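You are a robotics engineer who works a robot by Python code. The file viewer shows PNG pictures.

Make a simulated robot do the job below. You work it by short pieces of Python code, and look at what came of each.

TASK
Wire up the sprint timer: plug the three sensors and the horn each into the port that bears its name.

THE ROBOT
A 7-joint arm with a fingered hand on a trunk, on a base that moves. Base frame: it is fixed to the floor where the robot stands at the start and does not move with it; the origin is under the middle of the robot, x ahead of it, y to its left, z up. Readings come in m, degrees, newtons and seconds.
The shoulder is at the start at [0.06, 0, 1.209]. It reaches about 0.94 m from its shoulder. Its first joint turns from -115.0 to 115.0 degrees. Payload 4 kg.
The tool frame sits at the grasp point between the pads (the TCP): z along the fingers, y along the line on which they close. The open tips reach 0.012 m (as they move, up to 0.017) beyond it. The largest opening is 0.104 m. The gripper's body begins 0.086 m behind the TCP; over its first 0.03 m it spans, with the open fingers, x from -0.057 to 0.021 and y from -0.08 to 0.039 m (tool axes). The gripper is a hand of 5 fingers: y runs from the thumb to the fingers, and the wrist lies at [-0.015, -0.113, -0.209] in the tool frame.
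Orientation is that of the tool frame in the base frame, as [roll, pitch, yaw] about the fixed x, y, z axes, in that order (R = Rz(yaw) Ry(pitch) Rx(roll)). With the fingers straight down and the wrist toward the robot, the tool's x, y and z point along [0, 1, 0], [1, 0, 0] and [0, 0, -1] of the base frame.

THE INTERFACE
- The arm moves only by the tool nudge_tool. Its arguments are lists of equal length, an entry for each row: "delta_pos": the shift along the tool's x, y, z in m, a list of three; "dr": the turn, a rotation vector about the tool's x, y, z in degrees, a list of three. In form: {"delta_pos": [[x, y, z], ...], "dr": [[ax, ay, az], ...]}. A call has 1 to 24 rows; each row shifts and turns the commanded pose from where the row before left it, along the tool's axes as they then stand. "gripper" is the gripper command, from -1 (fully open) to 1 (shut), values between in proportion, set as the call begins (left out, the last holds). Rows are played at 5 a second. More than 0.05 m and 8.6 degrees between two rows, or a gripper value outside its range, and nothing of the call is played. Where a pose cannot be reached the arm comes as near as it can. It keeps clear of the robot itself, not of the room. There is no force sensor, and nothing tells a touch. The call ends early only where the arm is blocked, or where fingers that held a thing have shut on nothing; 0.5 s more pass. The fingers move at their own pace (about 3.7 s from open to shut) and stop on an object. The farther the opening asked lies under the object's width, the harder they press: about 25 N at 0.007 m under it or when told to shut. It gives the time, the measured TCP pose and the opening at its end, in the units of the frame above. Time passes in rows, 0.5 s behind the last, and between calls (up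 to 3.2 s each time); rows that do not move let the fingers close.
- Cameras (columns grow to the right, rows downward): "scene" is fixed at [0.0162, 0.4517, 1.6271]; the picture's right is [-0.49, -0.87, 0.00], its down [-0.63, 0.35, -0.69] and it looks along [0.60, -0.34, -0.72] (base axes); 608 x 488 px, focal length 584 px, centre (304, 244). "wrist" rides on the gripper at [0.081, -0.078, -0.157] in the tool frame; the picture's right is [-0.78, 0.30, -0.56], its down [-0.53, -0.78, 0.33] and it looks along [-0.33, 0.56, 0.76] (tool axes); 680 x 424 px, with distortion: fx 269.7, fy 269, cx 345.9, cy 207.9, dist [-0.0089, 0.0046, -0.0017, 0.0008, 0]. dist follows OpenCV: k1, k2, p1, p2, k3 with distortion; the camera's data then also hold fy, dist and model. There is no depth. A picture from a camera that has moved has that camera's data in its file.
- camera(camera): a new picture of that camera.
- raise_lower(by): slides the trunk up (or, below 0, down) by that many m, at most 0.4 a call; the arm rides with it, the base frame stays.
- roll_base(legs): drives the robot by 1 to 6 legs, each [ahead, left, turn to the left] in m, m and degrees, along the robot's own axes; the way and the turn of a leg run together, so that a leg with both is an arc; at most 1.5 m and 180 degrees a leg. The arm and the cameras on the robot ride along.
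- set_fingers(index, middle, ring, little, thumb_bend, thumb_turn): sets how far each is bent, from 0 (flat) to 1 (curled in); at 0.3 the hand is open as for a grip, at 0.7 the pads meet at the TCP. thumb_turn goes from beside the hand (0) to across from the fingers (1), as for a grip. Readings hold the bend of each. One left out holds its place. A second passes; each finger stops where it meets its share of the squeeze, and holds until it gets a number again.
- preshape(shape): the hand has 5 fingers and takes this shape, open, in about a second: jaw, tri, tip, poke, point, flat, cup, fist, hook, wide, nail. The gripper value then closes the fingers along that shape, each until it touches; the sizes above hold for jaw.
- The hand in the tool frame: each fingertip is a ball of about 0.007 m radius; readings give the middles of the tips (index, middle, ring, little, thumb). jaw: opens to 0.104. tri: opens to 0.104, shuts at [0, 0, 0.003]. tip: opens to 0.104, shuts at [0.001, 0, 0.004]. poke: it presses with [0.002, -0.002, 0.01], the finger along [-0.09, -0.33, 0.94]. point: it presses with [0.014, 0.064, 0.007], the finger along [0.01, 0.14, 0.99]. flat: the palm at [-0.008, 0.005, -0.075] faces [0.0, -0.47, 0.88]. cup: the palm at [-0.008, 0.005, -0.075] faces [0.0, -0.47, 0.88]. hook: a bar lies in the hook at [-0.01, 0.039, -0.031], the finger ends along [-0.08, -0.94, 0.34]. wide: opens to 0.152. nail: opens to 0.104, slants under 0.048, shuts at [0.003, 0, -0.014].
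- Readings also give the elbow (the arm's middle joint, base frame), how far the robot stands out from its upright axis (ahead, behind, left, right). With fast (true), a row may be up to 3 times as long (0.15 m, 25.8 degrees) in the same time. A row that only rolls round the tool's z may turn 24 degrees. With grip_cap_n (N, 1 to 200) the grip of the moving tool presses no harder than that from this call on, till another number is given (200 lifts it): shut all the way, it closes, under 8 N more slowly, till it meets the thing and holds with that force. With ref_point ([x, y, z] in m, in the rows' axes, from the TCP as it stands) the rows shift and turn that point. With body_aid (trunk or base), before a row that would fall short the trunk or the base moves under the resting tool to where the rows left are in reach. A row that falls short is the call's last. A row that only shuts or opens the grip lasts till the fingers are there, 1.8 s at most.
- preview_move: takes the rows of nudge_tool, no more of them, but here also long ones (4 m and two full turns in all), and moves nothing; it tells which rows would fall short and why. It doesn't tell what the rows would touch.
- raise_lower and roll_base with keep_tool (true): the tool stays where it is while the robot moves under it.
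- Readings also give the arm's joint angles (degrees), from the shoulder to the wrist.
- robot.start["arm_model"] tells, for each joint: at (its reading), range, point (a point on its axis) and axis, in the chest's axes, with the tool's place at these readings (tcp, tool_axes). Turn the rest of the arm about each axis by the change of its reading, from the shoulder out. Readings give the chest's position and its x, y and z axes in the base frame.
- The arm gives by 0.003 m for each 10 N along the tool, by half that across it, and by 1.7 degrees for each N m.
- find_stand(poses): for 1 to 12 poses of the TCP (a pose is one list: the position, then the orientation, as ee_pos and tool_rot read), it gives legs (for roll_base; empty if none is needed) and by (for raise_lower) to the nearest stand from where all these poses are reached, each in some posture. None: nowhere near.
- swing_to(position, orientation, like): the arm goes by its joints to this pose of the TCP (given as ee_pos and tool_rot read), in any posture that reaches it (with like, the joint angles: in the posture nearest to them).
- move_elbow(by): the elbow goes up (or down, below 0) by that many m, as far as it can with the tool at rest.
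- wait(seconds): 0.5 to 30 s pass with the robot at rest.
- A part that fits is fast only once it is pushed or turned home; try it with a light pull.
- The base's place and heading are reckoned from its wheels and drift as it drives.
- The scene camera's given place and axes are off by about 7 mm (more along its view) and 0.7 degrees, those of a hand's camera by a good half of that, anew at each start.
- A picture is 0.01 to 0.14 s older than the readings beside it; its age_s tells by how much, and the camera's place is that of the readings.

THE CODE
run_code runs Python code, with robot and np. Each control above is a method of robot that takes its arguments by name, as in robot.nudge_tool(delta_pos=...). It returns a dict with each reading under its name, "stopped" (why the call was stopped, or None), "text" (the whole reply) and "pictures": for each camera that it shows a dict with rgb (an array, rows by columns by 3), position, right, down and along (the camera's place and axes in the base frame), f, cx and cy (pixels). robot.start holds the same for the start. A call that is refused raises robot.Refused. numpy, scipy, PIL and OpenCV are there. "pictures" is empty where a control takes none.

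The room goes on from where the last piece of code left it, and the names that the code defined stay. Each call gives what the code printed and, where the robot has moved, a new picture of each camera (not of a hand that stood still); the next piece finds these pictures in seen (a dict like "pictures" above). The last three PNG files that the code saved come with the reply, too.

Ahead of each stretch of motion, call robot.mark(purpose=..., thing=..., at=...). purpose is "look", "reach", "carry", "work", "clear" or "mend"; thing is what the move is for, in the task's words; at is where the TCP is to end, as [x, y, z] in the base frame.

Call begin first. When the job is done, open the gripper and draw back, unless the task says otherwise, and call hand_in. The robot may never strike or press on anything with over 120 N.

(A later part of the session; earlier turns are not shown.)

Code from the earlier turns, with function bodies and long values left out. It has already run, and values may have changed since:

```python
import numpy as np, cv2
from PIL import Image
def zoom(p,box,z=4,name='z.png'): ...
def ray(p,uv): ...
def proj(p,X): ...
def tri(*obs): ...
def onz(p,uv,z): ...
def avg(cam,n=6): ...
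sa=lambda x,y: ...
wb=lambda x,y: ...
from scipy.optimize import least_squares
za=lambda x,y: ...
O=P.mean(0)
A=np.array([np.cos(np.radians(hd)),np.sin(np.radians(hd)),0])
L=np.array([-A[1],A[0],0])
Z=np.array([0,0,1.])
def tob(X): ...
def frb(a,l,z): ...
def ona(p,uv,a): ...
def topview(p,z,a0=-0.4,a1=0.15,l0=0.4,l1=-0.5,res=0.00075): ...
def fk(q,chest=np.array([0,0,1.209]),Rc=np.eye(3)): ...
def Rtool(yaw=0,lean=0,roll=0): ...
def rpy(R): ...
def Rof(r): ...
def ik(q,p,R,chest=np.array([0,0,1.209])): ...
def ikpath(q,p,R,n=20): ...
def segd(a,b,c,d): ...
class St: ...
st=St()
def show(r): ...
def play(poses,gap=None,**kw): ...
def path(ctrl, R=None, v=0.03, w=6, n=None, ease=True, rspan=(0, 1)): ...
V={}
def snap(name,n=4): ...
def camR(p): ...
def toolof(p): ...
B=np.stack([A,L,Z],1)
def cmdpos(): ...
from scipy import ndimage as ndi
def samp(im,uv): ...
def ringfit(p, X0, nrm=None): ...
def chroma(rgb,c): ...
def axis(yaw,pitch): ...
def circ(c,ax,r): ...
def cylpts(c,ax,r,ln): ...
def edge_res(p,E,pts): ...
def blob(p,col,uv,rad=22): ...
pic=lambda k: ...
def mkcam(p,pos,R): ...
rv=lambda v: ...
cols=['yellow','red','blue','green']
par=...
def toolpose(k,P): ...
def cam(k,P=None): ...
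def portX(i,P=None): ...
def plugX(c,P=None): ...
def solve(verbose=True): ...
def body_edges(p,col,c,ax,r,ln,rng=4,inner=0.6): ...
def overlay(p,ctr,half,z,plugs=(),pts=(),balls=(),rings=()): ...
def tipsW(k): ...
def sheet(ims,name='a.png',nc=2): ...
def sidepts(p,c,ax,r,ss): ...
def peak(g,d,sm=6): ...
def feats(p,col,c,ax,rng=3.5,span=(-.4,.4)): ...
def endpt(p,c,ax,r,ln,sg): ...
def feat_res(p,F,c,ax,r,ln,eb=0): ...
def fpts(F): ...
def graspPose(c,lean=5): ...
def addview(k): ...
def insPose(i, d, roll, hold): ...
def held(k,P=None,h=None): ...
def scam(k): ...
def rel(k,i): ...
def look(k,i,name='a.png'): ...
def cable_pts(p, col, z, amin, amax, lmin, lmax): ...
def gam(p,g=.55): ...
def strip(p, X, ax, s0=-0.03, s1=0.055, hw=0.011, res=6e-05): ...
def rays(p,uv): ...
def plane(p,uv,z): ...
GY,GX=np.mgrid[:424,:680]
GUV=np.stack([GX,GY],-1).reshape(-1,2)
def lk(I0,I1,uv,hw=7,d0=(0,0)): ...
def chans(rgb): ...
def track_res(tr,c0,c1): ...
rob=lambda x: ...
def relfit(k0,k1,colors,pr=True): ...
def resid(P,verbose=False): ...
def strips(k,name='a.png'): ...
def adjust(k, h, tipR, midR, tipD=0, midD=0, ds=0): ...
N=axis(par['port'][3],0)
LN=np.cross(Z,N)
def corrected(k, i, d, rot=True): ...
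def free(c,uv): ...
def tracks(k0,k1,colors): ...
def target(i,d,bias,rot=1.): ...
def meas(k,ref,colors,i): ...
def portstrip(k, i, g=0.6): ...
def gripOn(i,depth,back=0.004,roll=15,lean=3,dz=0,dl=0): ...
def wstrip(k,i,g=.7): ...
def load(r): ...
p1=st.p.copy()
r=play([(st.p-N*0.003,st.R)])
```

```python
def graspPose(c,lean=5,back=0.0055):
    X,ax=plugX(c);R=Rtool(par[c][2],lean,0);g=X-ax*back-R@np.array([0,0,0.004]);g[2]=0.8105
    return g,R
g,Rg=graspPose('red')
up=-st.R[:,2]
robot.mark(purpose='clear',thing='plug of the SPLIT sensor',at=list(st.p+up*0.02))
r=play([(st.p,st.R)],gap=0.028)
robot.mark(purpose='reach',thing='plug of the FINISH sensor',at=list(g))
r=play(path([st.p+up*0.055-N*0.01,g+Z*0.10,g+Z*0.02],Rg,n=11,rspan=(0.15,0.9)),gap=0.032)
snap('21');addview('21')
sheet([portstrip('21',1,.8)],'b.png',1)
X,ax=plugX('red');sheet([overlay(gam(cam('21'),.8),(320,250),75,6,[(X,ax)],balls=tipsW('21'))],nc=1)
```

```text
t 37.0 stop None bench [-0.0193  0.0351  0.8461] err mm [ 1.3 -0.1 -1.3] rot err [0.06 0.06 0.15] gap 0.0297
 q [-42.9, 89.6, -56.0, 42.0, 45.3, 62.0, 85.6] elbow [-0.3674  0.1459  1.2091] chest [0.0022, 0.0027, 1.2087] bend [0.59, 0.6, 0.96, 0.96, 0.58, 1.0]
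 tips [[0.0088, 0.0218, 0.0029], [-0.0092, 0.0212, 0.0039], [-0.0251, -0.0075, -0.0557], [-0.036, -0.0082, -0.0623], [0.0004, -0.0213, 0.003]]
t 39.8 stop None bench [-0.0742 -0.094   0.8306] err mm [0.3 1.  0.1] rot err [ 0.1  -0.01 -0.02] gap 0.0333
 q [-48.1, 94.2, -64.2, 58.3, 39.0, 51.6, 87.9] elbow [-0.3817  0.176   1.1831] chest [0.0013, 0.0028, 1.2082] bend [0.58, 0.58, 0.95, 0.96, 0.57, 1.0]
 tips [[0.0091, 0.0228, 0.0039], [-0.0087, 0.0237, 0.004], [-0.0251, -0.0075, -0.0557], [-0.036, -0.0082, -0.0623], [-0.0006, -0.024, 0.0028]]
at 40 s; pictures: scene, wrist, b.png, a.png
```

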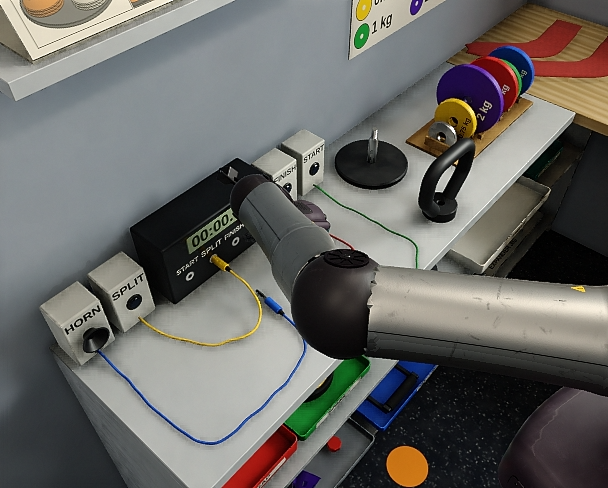

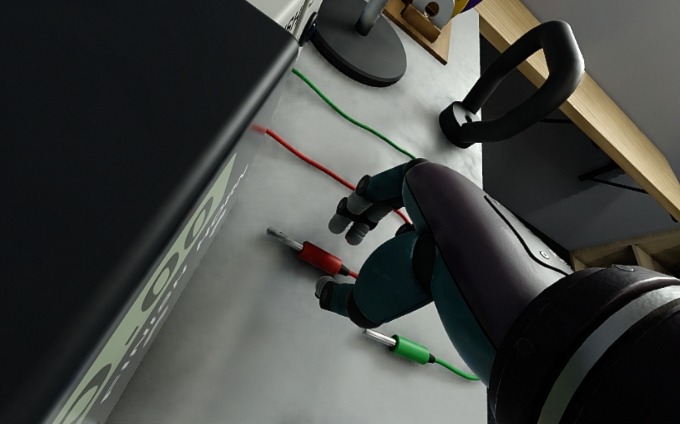

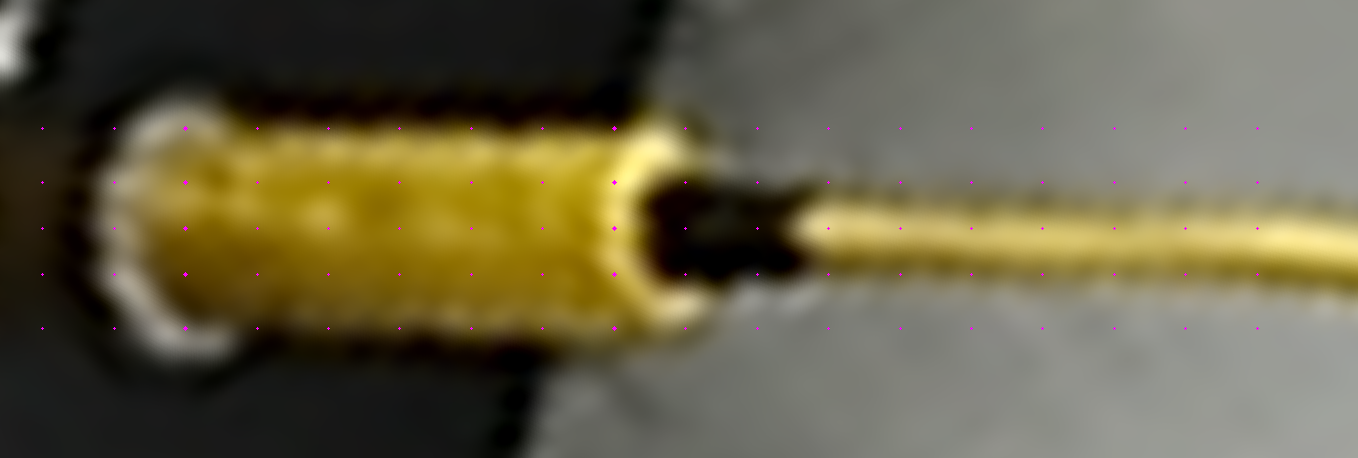

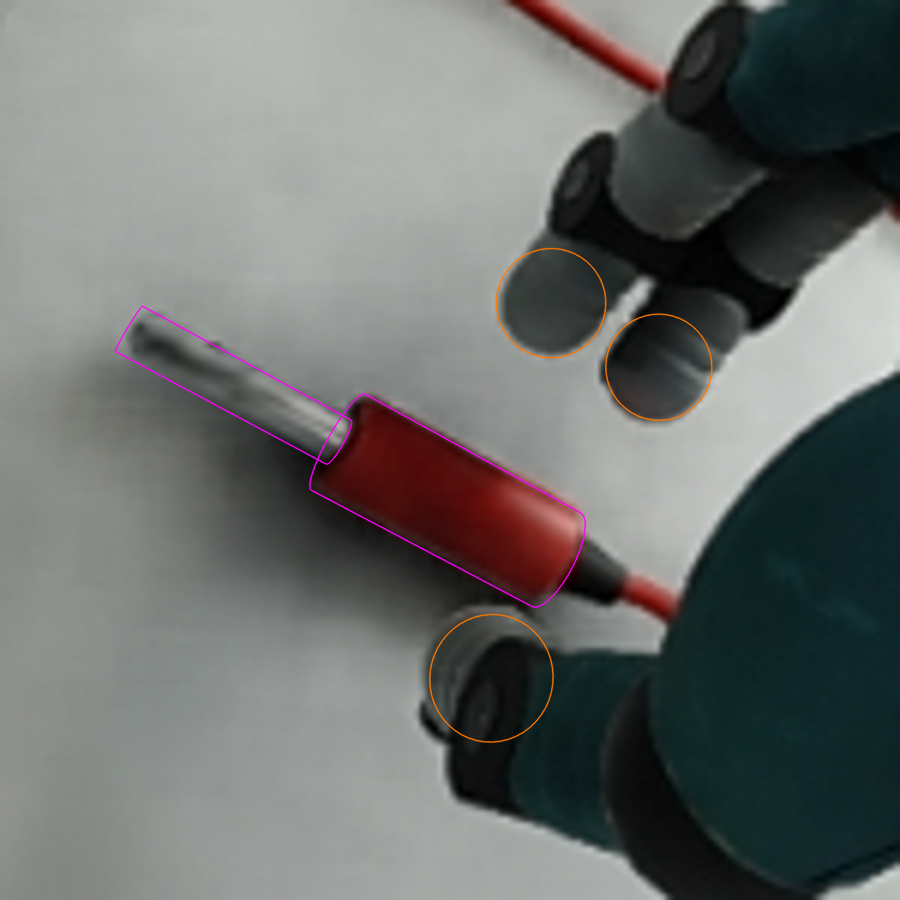

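```python
g2=g-L*0.0006;g2[2]=0.8098
r=play(path([g2],Rg,n=4),gap=0.024)
r=play([(st.p,st.R)],gap=0)
snap('22');addview('22')
def cabmask(rgb,c):
    R,G,Bl=[rgb[...,i].astype(float) for i in range(3)]
    return dict(yellow=np.minimum(R,G)-Bl-5,red=R-G-30,green=np.minimum(G-R,2*(G-Bl)),blue=np.minimum(Bl-R,2*(Bl-G)))[c]
REG={c:(lambda a,l:a<1) for c in cols};REG['yellow']=lambda a,l:l>0.10
def _tracks_old(k0,k1,colors):
    c0,c1=cam(k0),cam(k1);X=plane(c0,GUV,.802);b=((X-O)@B).reshape(424,680,3)
    uv1=proj(c1,X);I0=chans(c0['rgb']);m=uv1.reshape(424,680,2).astype(np.float32);I1=chans(cv2.remap(c1['rgb'],m[...,0],m[...,1],cv2.INTER_LANCZOS4))
    dn=(rays(c0,GUV)[:,2]<0).reshape(424,680)
    ok=(free(c0,GUV)&free(c1,uv1)).reshape(424,680)&dn&(b[...,0]>-.27)&(b[...,0]<-.005)&(b[...,1]>-.3)&(b[...,1]<.3)
    for c in lying:
        pc=tob(plugX(c)[0]);ok&=~((np.abs(b[...,0]-pc[0]-.005)<.055)&(np.abs(b[...,1]-pc[1])<.025))
    C=np.max([cabmask(c0['rgb'],c)*REG[c](b[...,0],b[...,1]) for c in colors],0);C=ndi.gaussian_filter(C,1)*ok;T=[]
    while C.max()>20:
        y,x=np.unravel_index(C.argmax(),C.shape);C[np.hypot(GX-x,GY-y)<9]=0;u=np.array([x,y],float)
        d,cc,w,E=lk(I0,I1,u,6)
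        if cc>.95:T.append((u,proj(c1,plane(c0,u+d,.802)),E[:,1]))
    return dict(k=(k0,k1),T=[np.array(x) for x in zip(*T)])
lying=['red','blue','green']
relfit('21','22',['green','red'])
t,R=toolpose('22',par);X,ax=plugX('red');print(tob(t))
hold=dict(c=R.T@(X-t),ax=R.T@ax);print(hold)
sheet([strip(gam(cam(k),.7),X,ax,hw=.009) for k in('21','22')],'a.png',1)
```

```text
t 41.0 stop None bench [-0.0741 -0.0959  0.8121] err mm [ 0.4 -0.3  2.3] rot err [ 0.   -0.    0.07] gap 0.023
 q [-47.2, 96.3, -63.7, 56.4, 38.9, 50.9, 89.4] elbow [-0.3804  0.1691  1.1688] chest [0.0009, 0.0026, 1.2083] bend [0.61, 0.62, 0.95, 0.96, 0.61, 1.0]
 tips [[0.0092, 0.019, 0.0036], [-0.0095, 0.0186, 0.0037], [-0.025, -0.0066, -0.0544], [-0.0372, -0.0072, -0.0599], [0.0, -0.02, 0.0031]]
t 42.6 stop None bench [-0.0742 -0.0962  0.8113] err mm [ 0.3 -0.6  1.5] rot err [ 0.01  0.1  -0.03] gap 0.0088
 q [-47.2, 96.3, -63.7, 56.3, 38.9, 51.0, 89.4] elbow [-0.3804  0.1691  1.1688] chest [0.0008, 0.0026, 1.2082] bend [0.67, 0.67, 1.0, 1.0, 0.67, 1.0]
 tips [[0.0105, 0.0111, 0.004], [-0.0081, 0.0128, 0.0026], [-0.0248, -0.0078, -0.062], [-0.0361, -0.0078, -0.0684], [-0.0003, -0.0108, 0.002]]
21 22 n 14 33 rms 0.14 0.13 d [-0.81  0.27  0.52] [0.05 0.02 0.05] sd [0.14 0.23 0.33 0.07 0.06 0.02]
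[-0.075  -0.096   0.8118]
{'c': array([ 0.0059, -0.001 ,  0.0056]), 'ax': array([0.9964, 0.0003, 0.0851])}
at 43 s; pictures: scene, wrist, a.png
```

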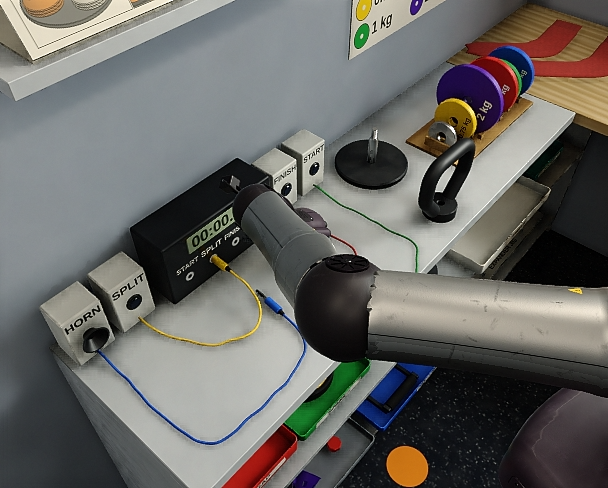

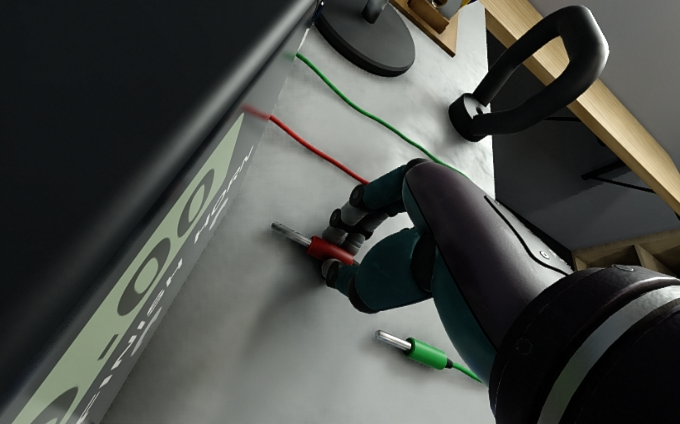

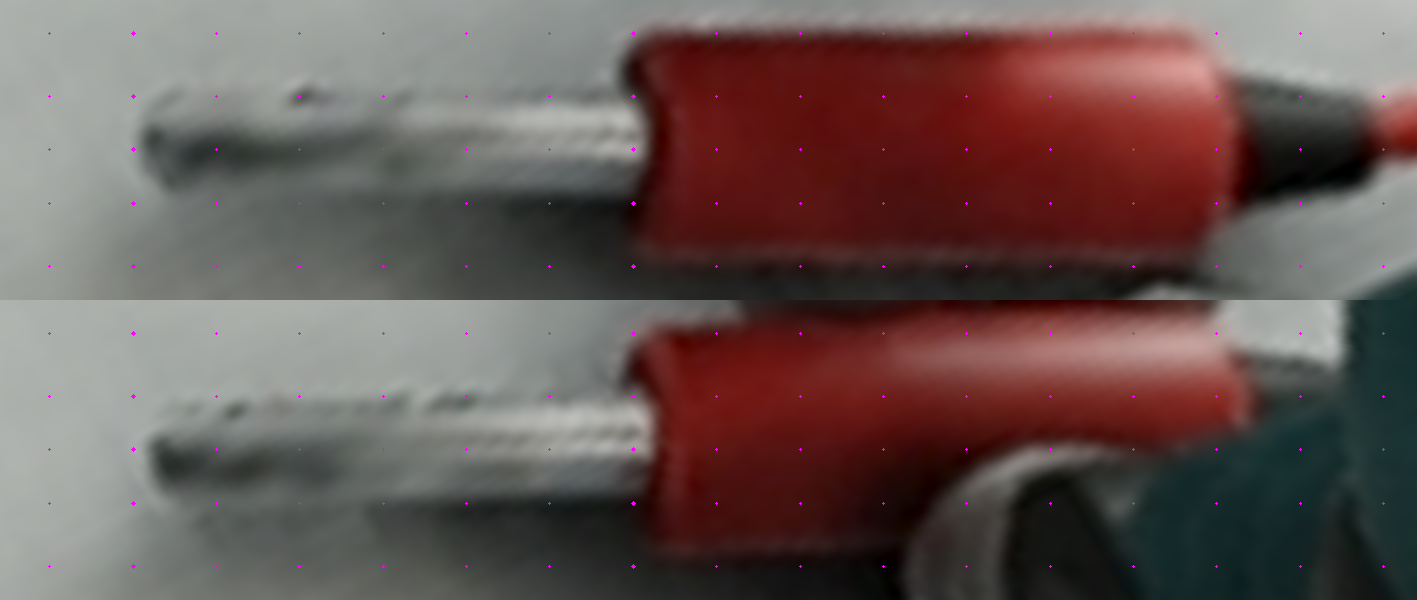

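```python
lying=['blue','green']
hold=adjust('22',hold,-0.4,1.0,-0.4,-0.4,-0.6);print(hold)
p,R=insPose(2,0.036,22,hold);print(tob(p))
robot.mark(purpose='carry',thing='plug of the FINISH sensor',at=list(p))
r=play(path([st.p+Z*0.045,p+Z*0.005-L*0.01-A*0.012,p],R,n=10,rspan=(0.15,0.9)))
snap('23',8);addview('23')
def portfit(k,refs=(),colors=(),ids=range(4)):
    trs=[tracks(q,k,colors) for q in refs]
    ob={i:ringfit(cam(k),portX(i)) for i in ids}
    def f(x):
        P=dict(par);P['v'+k]=x;c=cam(k,P);o=[x/[.8,.8,.8,.12,.12,.12]]
        for i,u in ob.items():o.append(rob((proj(c,portX(i))-u)/.25))
        for tr in trs:
            if tr['T']:
                e,g=track_res(tr,cam(tr['k'][0]),c);o+=[rob(e/.25),rob(g/.25)]
        return np.concatenate(o)
    o=least_squares(f,par['v'+k]);par['v'+k]=o.x
    print('d',(o.x[:3]@B).round(2),(o.x[3:]@B).round(2),'sd',np.sqrt(np.diag(np.linalg.inv(o.jac.T@o.jac))).round(2))
    for i,u in ob.items():print(' ring',i,(proj(cam(k),portX(i))-u).round(2))
    for tr in trs:
        if tr['T']:
            e,g=track_res(tr,cam(tr['k'][0]),cam(k));print(' ',tr['k'],len(e),np.sqrt((e**2).mean()).round(2),len(g),np.median(np.abs(g)).round(2))
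    sheet([overlay(cam(k),proj(cam(k),portX(i)),20,9,rings=rg) for rg in([],[portX(j) for j in range(4)]) for i in range(4)],'b.png',4)
portfit('23',['6','7'],['green'],[2,3]);rel('23',2);strips('23')
```

```text
{'c': array([ 0.0055, -0.0002,  0.0048]), 'ax': array([ 0.9949, -0.0269,  0.0972])}
[-0.0816 -0.0204  0.8488]
t 45.2 stop None bench [-0.0809 -0.0216  0.8485] err mm [ 0.7 -1.1 -0.3] rot err [ 0.03  0.09 -0.1 ] gap 0.0085
 q [-45.3, 81.6, -51.5, 65.6, 48.8, 50.0, 72.4] elbow [-0.3758  0.1582  1.2603] chest [0.0013, 0.0027, 1.2077] bend [0.67, 0.67, 1.0, 1.0, 0.67, 1.0]
 tips [[0.0105, 0.0111, 0.004], [-0.0069, 0.0125, 0.0027], [-0.0252, -0.0054, -0.065], [-0.0361, -0.0058, -0.0695], [0.0021, -0.0113, 0.0021]]
d [0.56 0.64 0.38] [ 0.04 -0.    0.02] sd [0.1  0.13 0.21 0.04 0.03 0.02]
 ring 2 [-0.   0.3]
 ring 3 [0.07 0.19]
  ('6', '23') 17 0.05 30 0.07
  ('7', '23') 17 0.06 33 0.11
23 tip-port mm (a,l,z) [-34.73  -0.59   0.02] yaw,pitch [-0.08 -0.09]
at 45 s; pictures: scene, wrist, b.png, a.png
```

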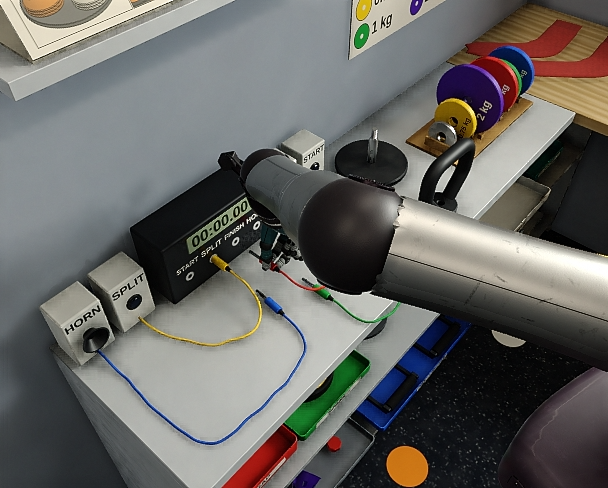

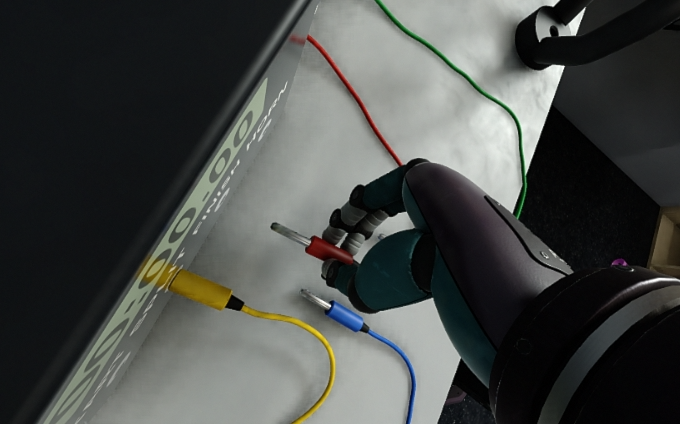

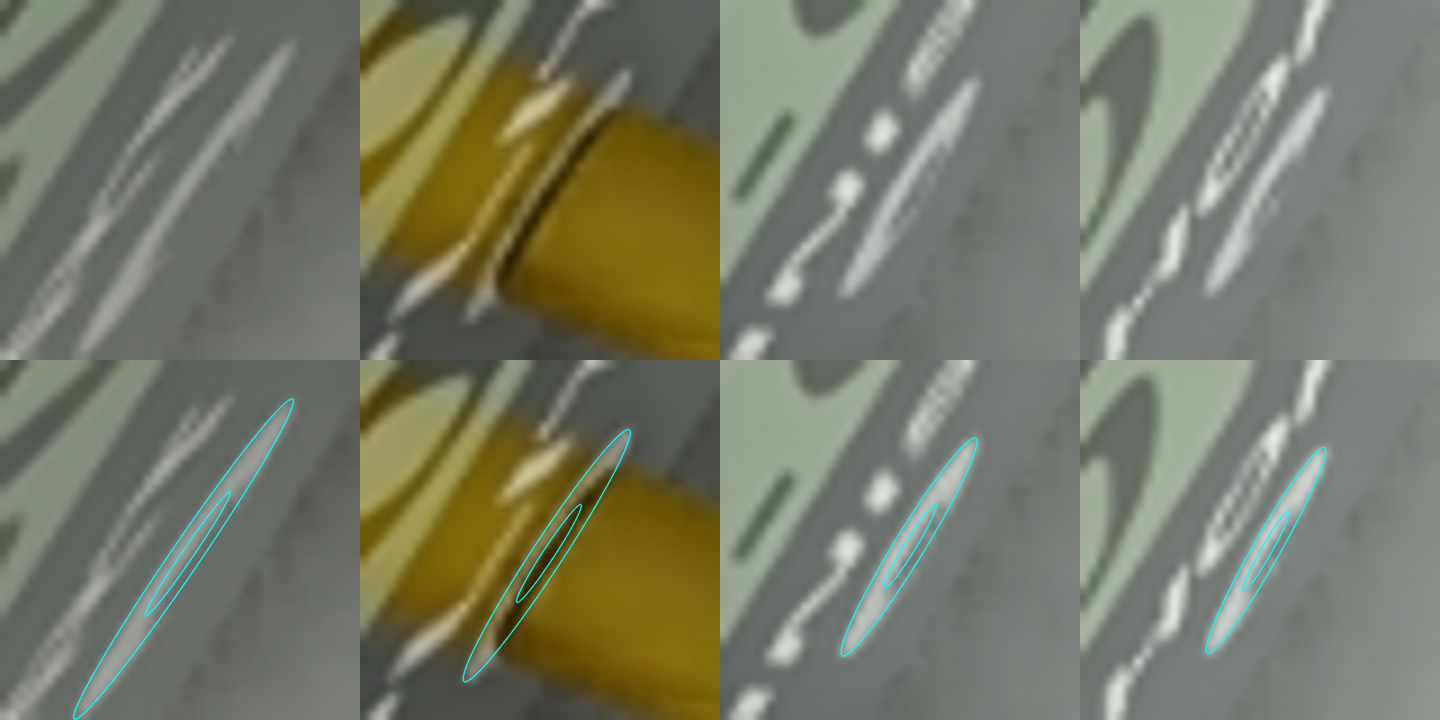

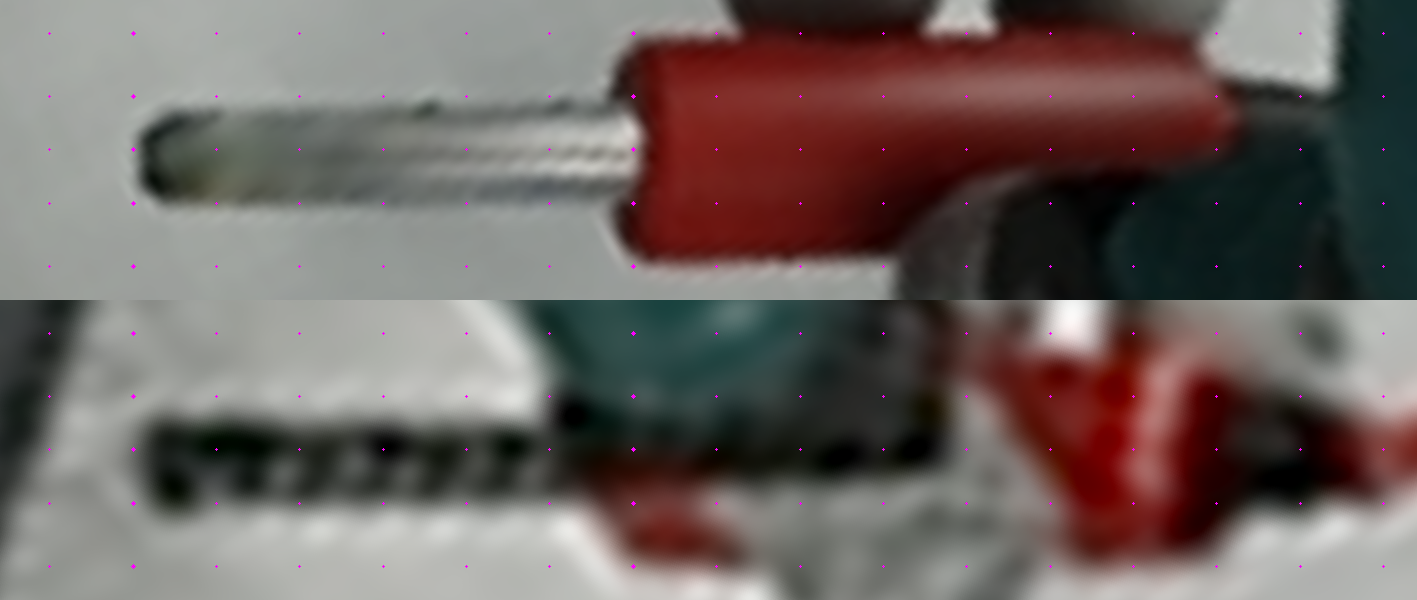

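```python
hold=adjust('23',hold,-0.5,0.1,0.9,0.9,-0.2);rel('23',2)
p,R=target(2,0.0025,[0.8,-0.55,0.4]);print((p-st.p)@B*1000)
robot.mark(purpose='carry',thing='plug of the FINISH sensor',at=list(p))
r=play([(p-N*d,R) for d in(0.026,0.018,0.011,0.006,0.0025,0)])
meas('24','23',['green','yellow','blue'],2);
relfit('7','24',['green']);rel('24',2);relfit('23','24',['green','blue']);rel('24',2);
```

```text
23 tip-port mm (a,l,z) [-35.22  -0.12  -0.9 ] yaw,pitch [ 0.65 -0.11]
[33.1632  0.879   0.4937]
t 46.9 stop None bench [-0.047  -0.0197  0.8491] err mm [ 1.5 -0.1 -0.2] rot err [0.03 0.12 0.23] gap 0.0084
 q [-41.8, 84.7, -52.7, 55.0, 47.0, 55.1, 77.4] elbow [-0.3692  0.1388  1.2416] chest [0.0015, 0.0027, 1.2077] bend [0.67, 0.67, 1.0, 1.0, 0.67, 1.0]
 tips [[0.0105, 0.0111, 0.004], [-0.0069, 0.0125, 0.0027], [-0.0252, -0.0054, -0.065], [-0.0361, -0.0058, -0.0695], [0.0021, -0.0113, 0.0021]]
23 24 n 31 39 rms 0.14 0.06 d [-0.54 -0.56  0.71] [-0.02  0.14 -0.1 ] sd [0.2  0.09 0.1  0.02 0.04 0.02]
24 tip-port mm (a,l,z) [-2.41  0.   -0.1 ] yaw,pitch [ 0.13 -0.25]
true-cmd [ 0.91 -0.67  0.53]
7 24 n 17 36 rms 0.06 0.04 d [-0.7  -0.5   0.42] [-0.09  0.11 -0.09] sd [0.3  0.53 0.42 0.05 0.04 0.04]
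24 tip-port mm (a,l,z) [-2.56  0.06 -0.36] yaw,pitch [ 0.14 -0.23]
23 24 n 30 39 rms 0.05 0.06 d [-0.58 -0.51  0.74] [-0.02  0.13 -0.09] sd [0.2  0.09 0.1  0.02 0.04 0.02]
24 tip-port mm (a,l,z) [-2.45  0.05 -0.06] yaw,pitch [ 0.14 -0.24]
at 47 s; pictures: scene, wrist, a.png
```

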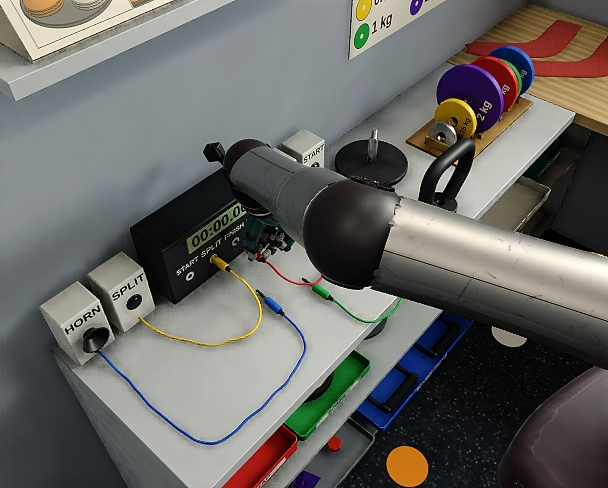

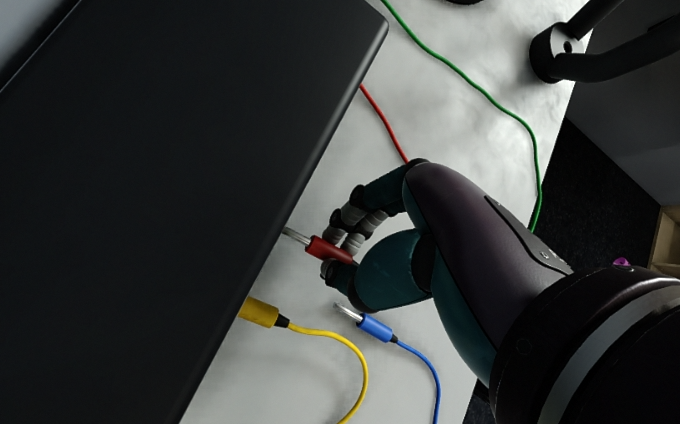

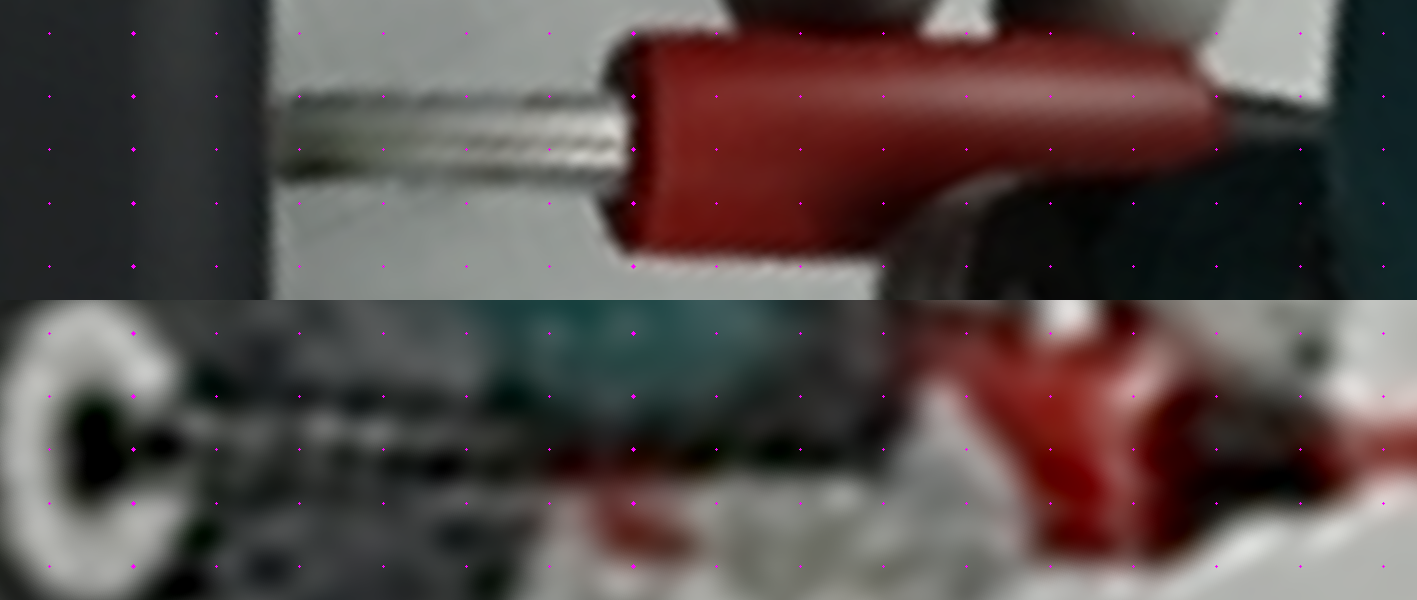

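```python
hold=adjust('24',hold,0.95,0.15,0.2,0,0.3);rel('24',2)
p,R=target(2,-0.005,[0.8,-0.55,0.5]);print((p-st.p)@B*1000)
robot.mark(purpose='work',thing='plug of the FINISH sensor into the FINISH port',at=list(p+N*0.028))
r=play([(p-N*d,R) for d in(0.0065,0.005,0.003,0)]);print('load',load(r),'was',load(V['24']['r']))
meas('25','23',['green','blue'],2);
```

```text
24 tip-port mm (a,l,z) [-2.16 -0.91 -0.24] yaw,pitch [-0.84 -0.46]
[ 7.2048  0.0832 -0.125 ]
t 48.0 stop None bench [-0.0413 -0.0181  0.8501] err mm [-0.1  1.4  0.9] rot err [-0.2  -0.16 -0.27] gap 0.0084
 q [-41.2, 85.2, -52.7, 53.3, 46.7, 55.2, 77.5] elbow [-0.366   0.1365  1.2381] chest [0.0015, 0.0027, 1.2077] bend [0.67, 0.67, 1.0, 1.0, 0.67, 1.0]
 tips [[0.0105, 0.0111, 0.004], [-0.0069, 0.0125, 0.0027], [-0.0252, -0.0054, -0.065], [-0.0361, -0.0058, -0.0695], [0.0019, -0.0108, 0.0022]]
load [ 0.3 -2.2] was [ 0.3 -2.2]
23 25 n 28 39 rms 0.04 0.06 d [ 0.76 -0.93 -0.08] [0.09 0.13 0.22] sd [0.22 0.09 0.11 0.02 0.05 0.02]
25 tip-port mm (a,l,z) [4.89 0.93 0.39] yaw,pitch [-0.05  0.03]
true-cmd [0.68 0.43 0.87]
at 48 s; pictures: scene, wrist, a.png
```

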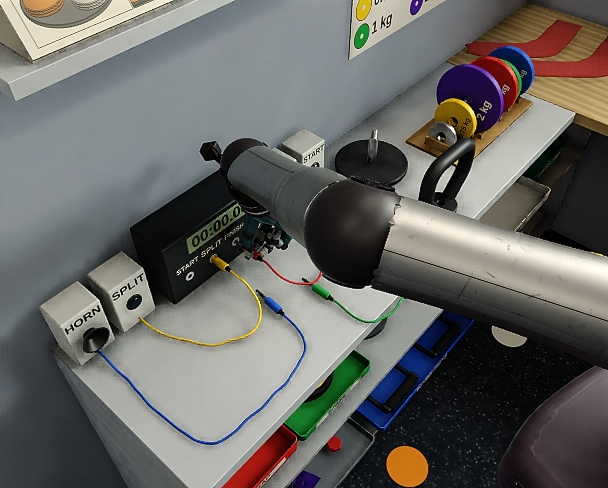

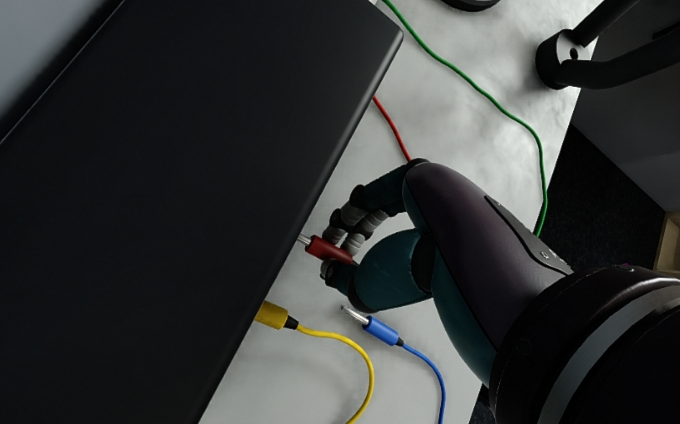

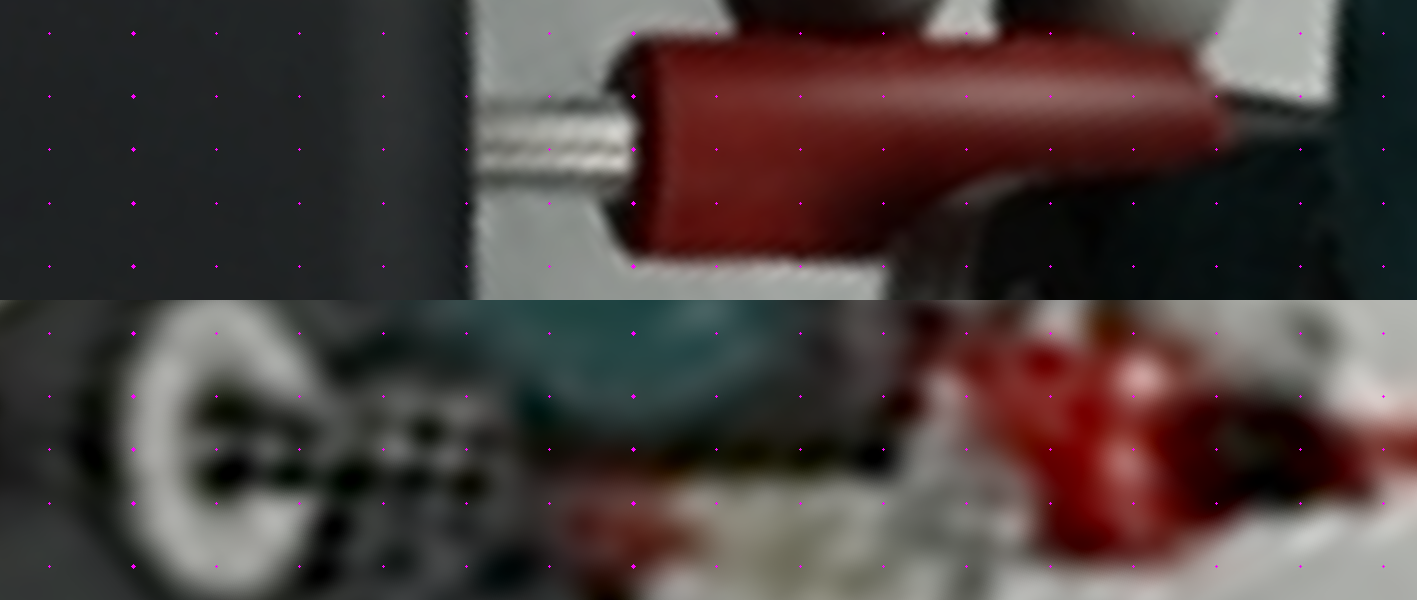

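```python
p1=st.p-LN*0.0003-Z*0.0002
r=play([(p1+N*d,st.R) for d in(0.002,0.005,0.008,0.011)]);print('load',load(r))
meas('26','25',['green','blue'],2);
sheet([portstrip('26',2),wstrip('26',2)],'b.png',1)
```

```text
t 49.2 stop None bench [-0.0303 -0.0205  0.8475] err mm [-0.  -0.8 -1.5] rot err [-0.09  0.04 -0.06] gap 0.0084
 q [-39.5, 86.5, -53.0, 49.1, 46.1, 57.0, 78.9] elbow [-0.3609  0.1245  1.2298] chest [0.0008, 0.0024, 1.2078] bend [0.67, 0.67, 1.0, 1.0, 0.67, 1.0]
 tips [[0.0103, 0.0111, 0.0033], [-0.0069, 0.0125, 0.0027], [-0.0252, -0.0054, -0.065], [-0.0361, -0.0058, -0.0695], [0.0009, -0.0112, 0.0026]]
load [-5.1 -2.4]
25 26 n 26 49 rms 0.03 0.06 d [-0.58  0.26  1.5 ] [-0.01  0.15  0.07] sd [0.24 0.1  0.12 0.02 0.05 0.02]
26 tip-port mm (a,l,z) [14.57 -0.29 -0.83] yaw,pitch [ 0.01 -0.18]
true-cmd [-0.62 -0.55  0.05]
at 49 s; pictures: scene, wrist, a.png, b.png
```

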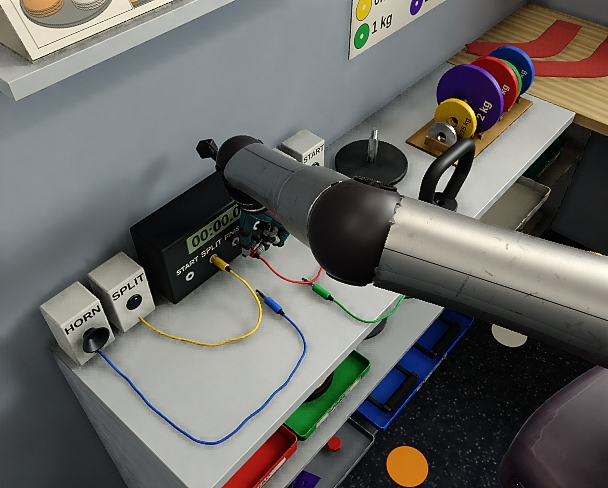

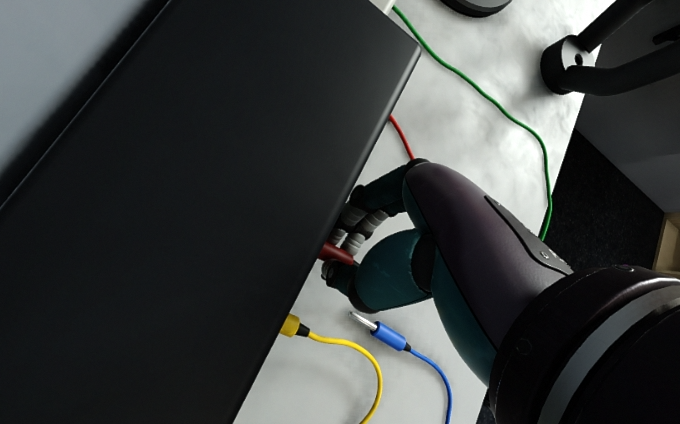

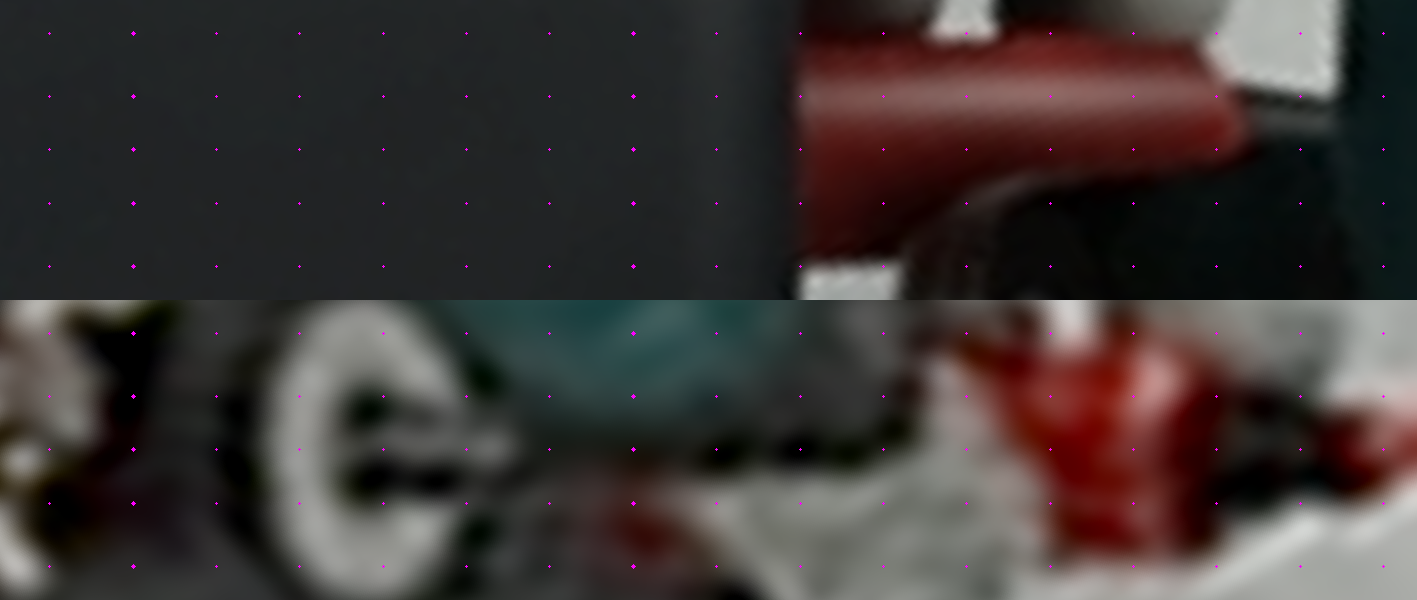

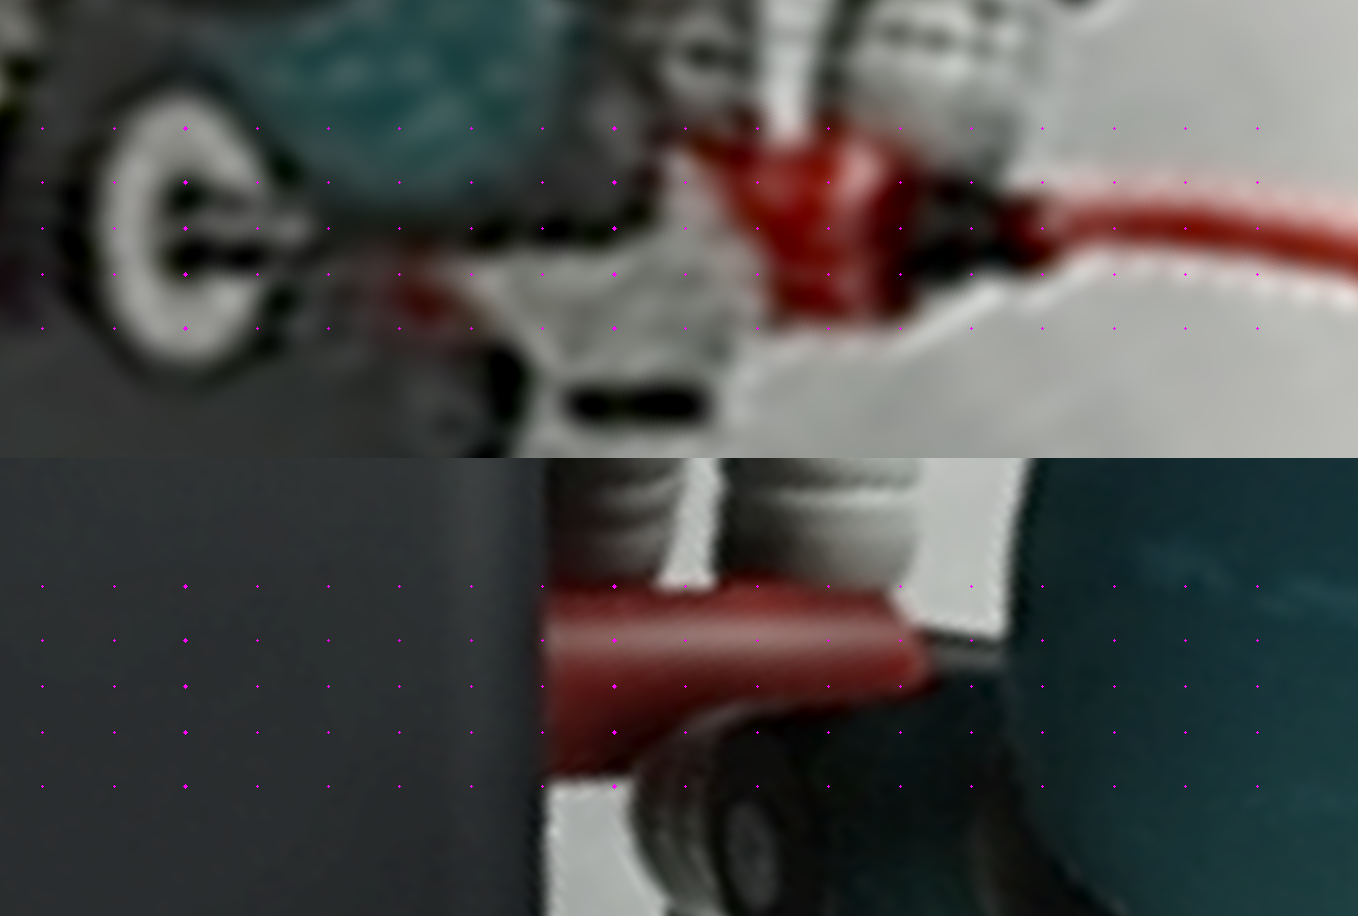

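```python
p1=st.p+LN*0.0002+Z*0.0004
r=play([(p1+N*d,st.R) for d in(0.003,0.0065,0.010,0.0135,0.017,0.020,0.022,0.0235)]);print('load',load(r))
def chk(k,ref,colors,i,prev=None):
    snap(k,6);addview(k)
    try:relfit(ref,k,colors)
    except Exception as ex:print('no fit',ex)
    print(k,((toolpose(k,par)[0]-V[k]['p'])@B*1000).round(2),(toolpose(k,par)[0]-portX(i))@B*1000)
    sheet([portstrip(q,i) for q in([prev] if prev else [])+[k]],'a.png',1)
chk('27','26',['green','blue'],2,'26')
```

```text
t 51.1 stop None bench [-0.0134 -0.0198  0.85  ] err mm [-6.7 -0.3  0.6] rot err [-0.36  0.55 -0.08] gap 0.008
 q [-36.1, 89.1, -53.8, 40.1, 44.8, 61.2, 82.4] elbow [-0.3536  0.1056  1.2128] chest [0.0013, 0.0009, 1.2077] bend [0.68, 0.67, 1.0, 1.0, 0.67, 1.0]
 tips [[0.0067, 0.0106, 0.0027], [-0.007, 0.0114, 0.0028], [-0.0252, -0.0054, -0.065], [-0.0361, -0.0058, -0.0695], [-0.0001, -0.0111, 0.0019]]
load [-19.1  -2.6]
26 27 n 21 39 rms 0.04 0.03 d [ 0.42 -0.55 -0.01] [ 0.17 -0.06  0.08] sd [0.25 0.12 0.13 0.02 0.05 0.03]
27 [-6.23 -0.88  0.63] [-20.2934  -1.8639   5.1097]
at 51 s; pictures: scene, wrist, a.png
```

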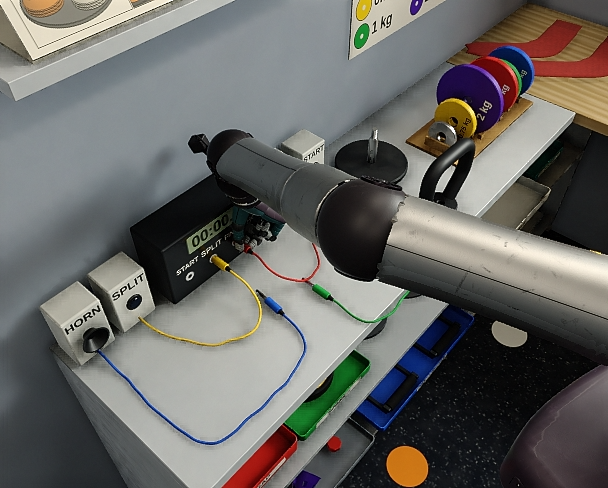

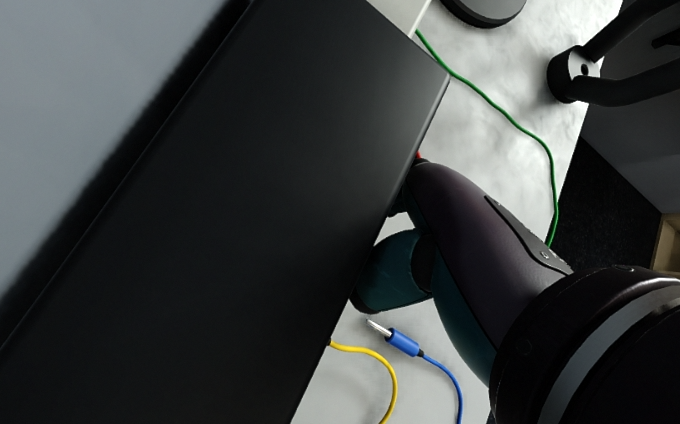

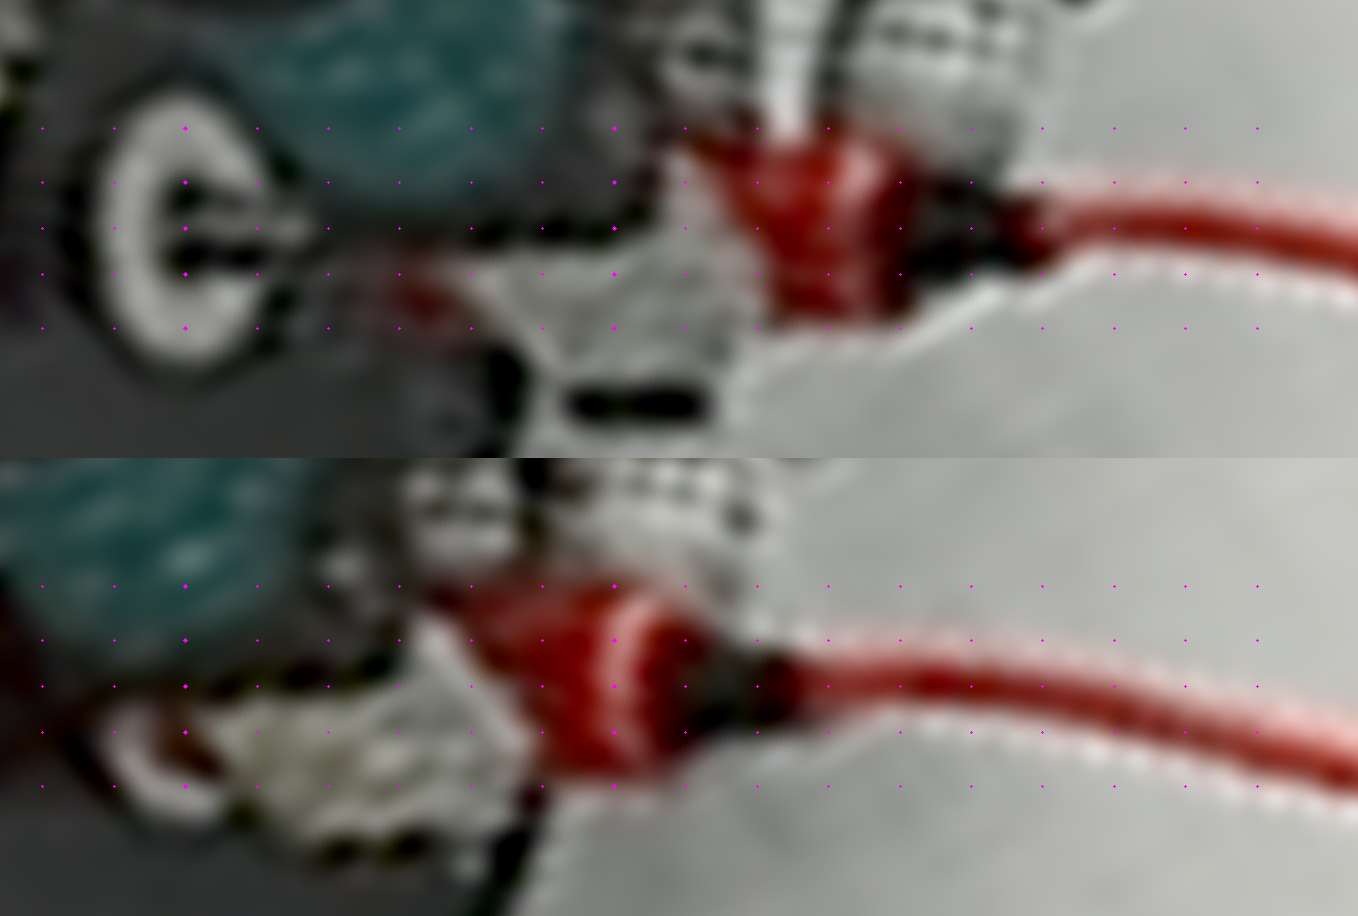

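```python
p1=st.p.copy()
robot.mark(purpose='work',thing='light pull on the FINISH plug',at=list(p1-N*0.012))
r=play([(p1-N*d,st.R) for d in(0.004,0.008,0.0105,0.012)]);print('load',load(r))
chk('28','26',['green','blue'],2,'27')
# where the yellow lead runs beside the blue plug
def lead3d(col,ca,cb,arange,lr,zr=(0.800,0.86)):
    Ca,Cb=[ndi.gaussian_filter(np.clip(cabmask(c['rgb'],col),0,None),1) for c in(ca,cb)]
    for a in arange:
        l,z=np.meshgrid(np.arange(*lr,.0005),np.arange(*zr,.0005));X=frb(a,0,0)+l.reshape(-1,1)*L+z.reshape(-1,1)*Z
        sc=samp(Ca,proj(ca,X))*samp(Cb,proj(cb,X));print(col,tob(X[sc.argmax()]),round(sc.max()))
lead3d('yellow',cam('23'),scam('28'),np.arange(-.04,-.135,-.01),(0,.08));print(tob(plugX('blue')[0]))
Image.fromarray(topview(scam('28'),0.805,a0=-0.32,a1=0.08,l0=0.32,l1=-0.32,res=0.0005)).save('b.png')
```

```text
t 52.4 stop None bench [-0.0173 -0.0198  0.8522] err mm [ 1.4 -0.3  2.8] rot err [-0.31 -0.35  0.12] gap 0.0079
 q [-38.1, 88.0, -54.8, 44.6, 47.0, 59.0, 80.1] elbow [-0.3558  0.1197  1.2217] chest [0.0024, 0.0015, 1.2102] bend [0.69, 0.69, 1.0, 1.0, 0.67, 1.0]
 tips [[0.0088, 0.0081, 0.0024], [-0.0079, 0.0105, 0.0028], [-0.0252, -0.0054, -0.065], [-0.0361, -0.0058, -0.0695], [0.0046, -0.0088, 0.0018]]
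load [-2.3 -3.4]
26 28 n 22 40 rms 0.04 0.05 d [ 0.23 -0.83  0.76] [0.13 0.14 0.09] sd [0.17 0.14 0.1  0.02 0.03 0.04]
28 [ 1.62 -1.16  3.61] [-24.4352  -2.1885   8.0891]
yellow [-0.04    0.037   0.8455] 6083
yellow [-0.05    0.037   0.8445] 6805
yellow [-0.06    0.036   0.8415] 8528
yellow [-0.07   0.035  0.838] 8524
yellow [-0.08    0.035   0.8335] 9016
yellow [-0.09    0.0365  0.83  ] 10785
yellow [-0.1     0.039   0.8275] 12509
yellow [-0.11    0.043   0.8255] 12176
yellow [-0.12   0.049  0.819] 11497
yellow [-0.13    0.0595  0.815 ] 9375
[-0.1245  0.0221  0.8067]
at 52 s; pictures: scene, wrist, a.png, b.png
```

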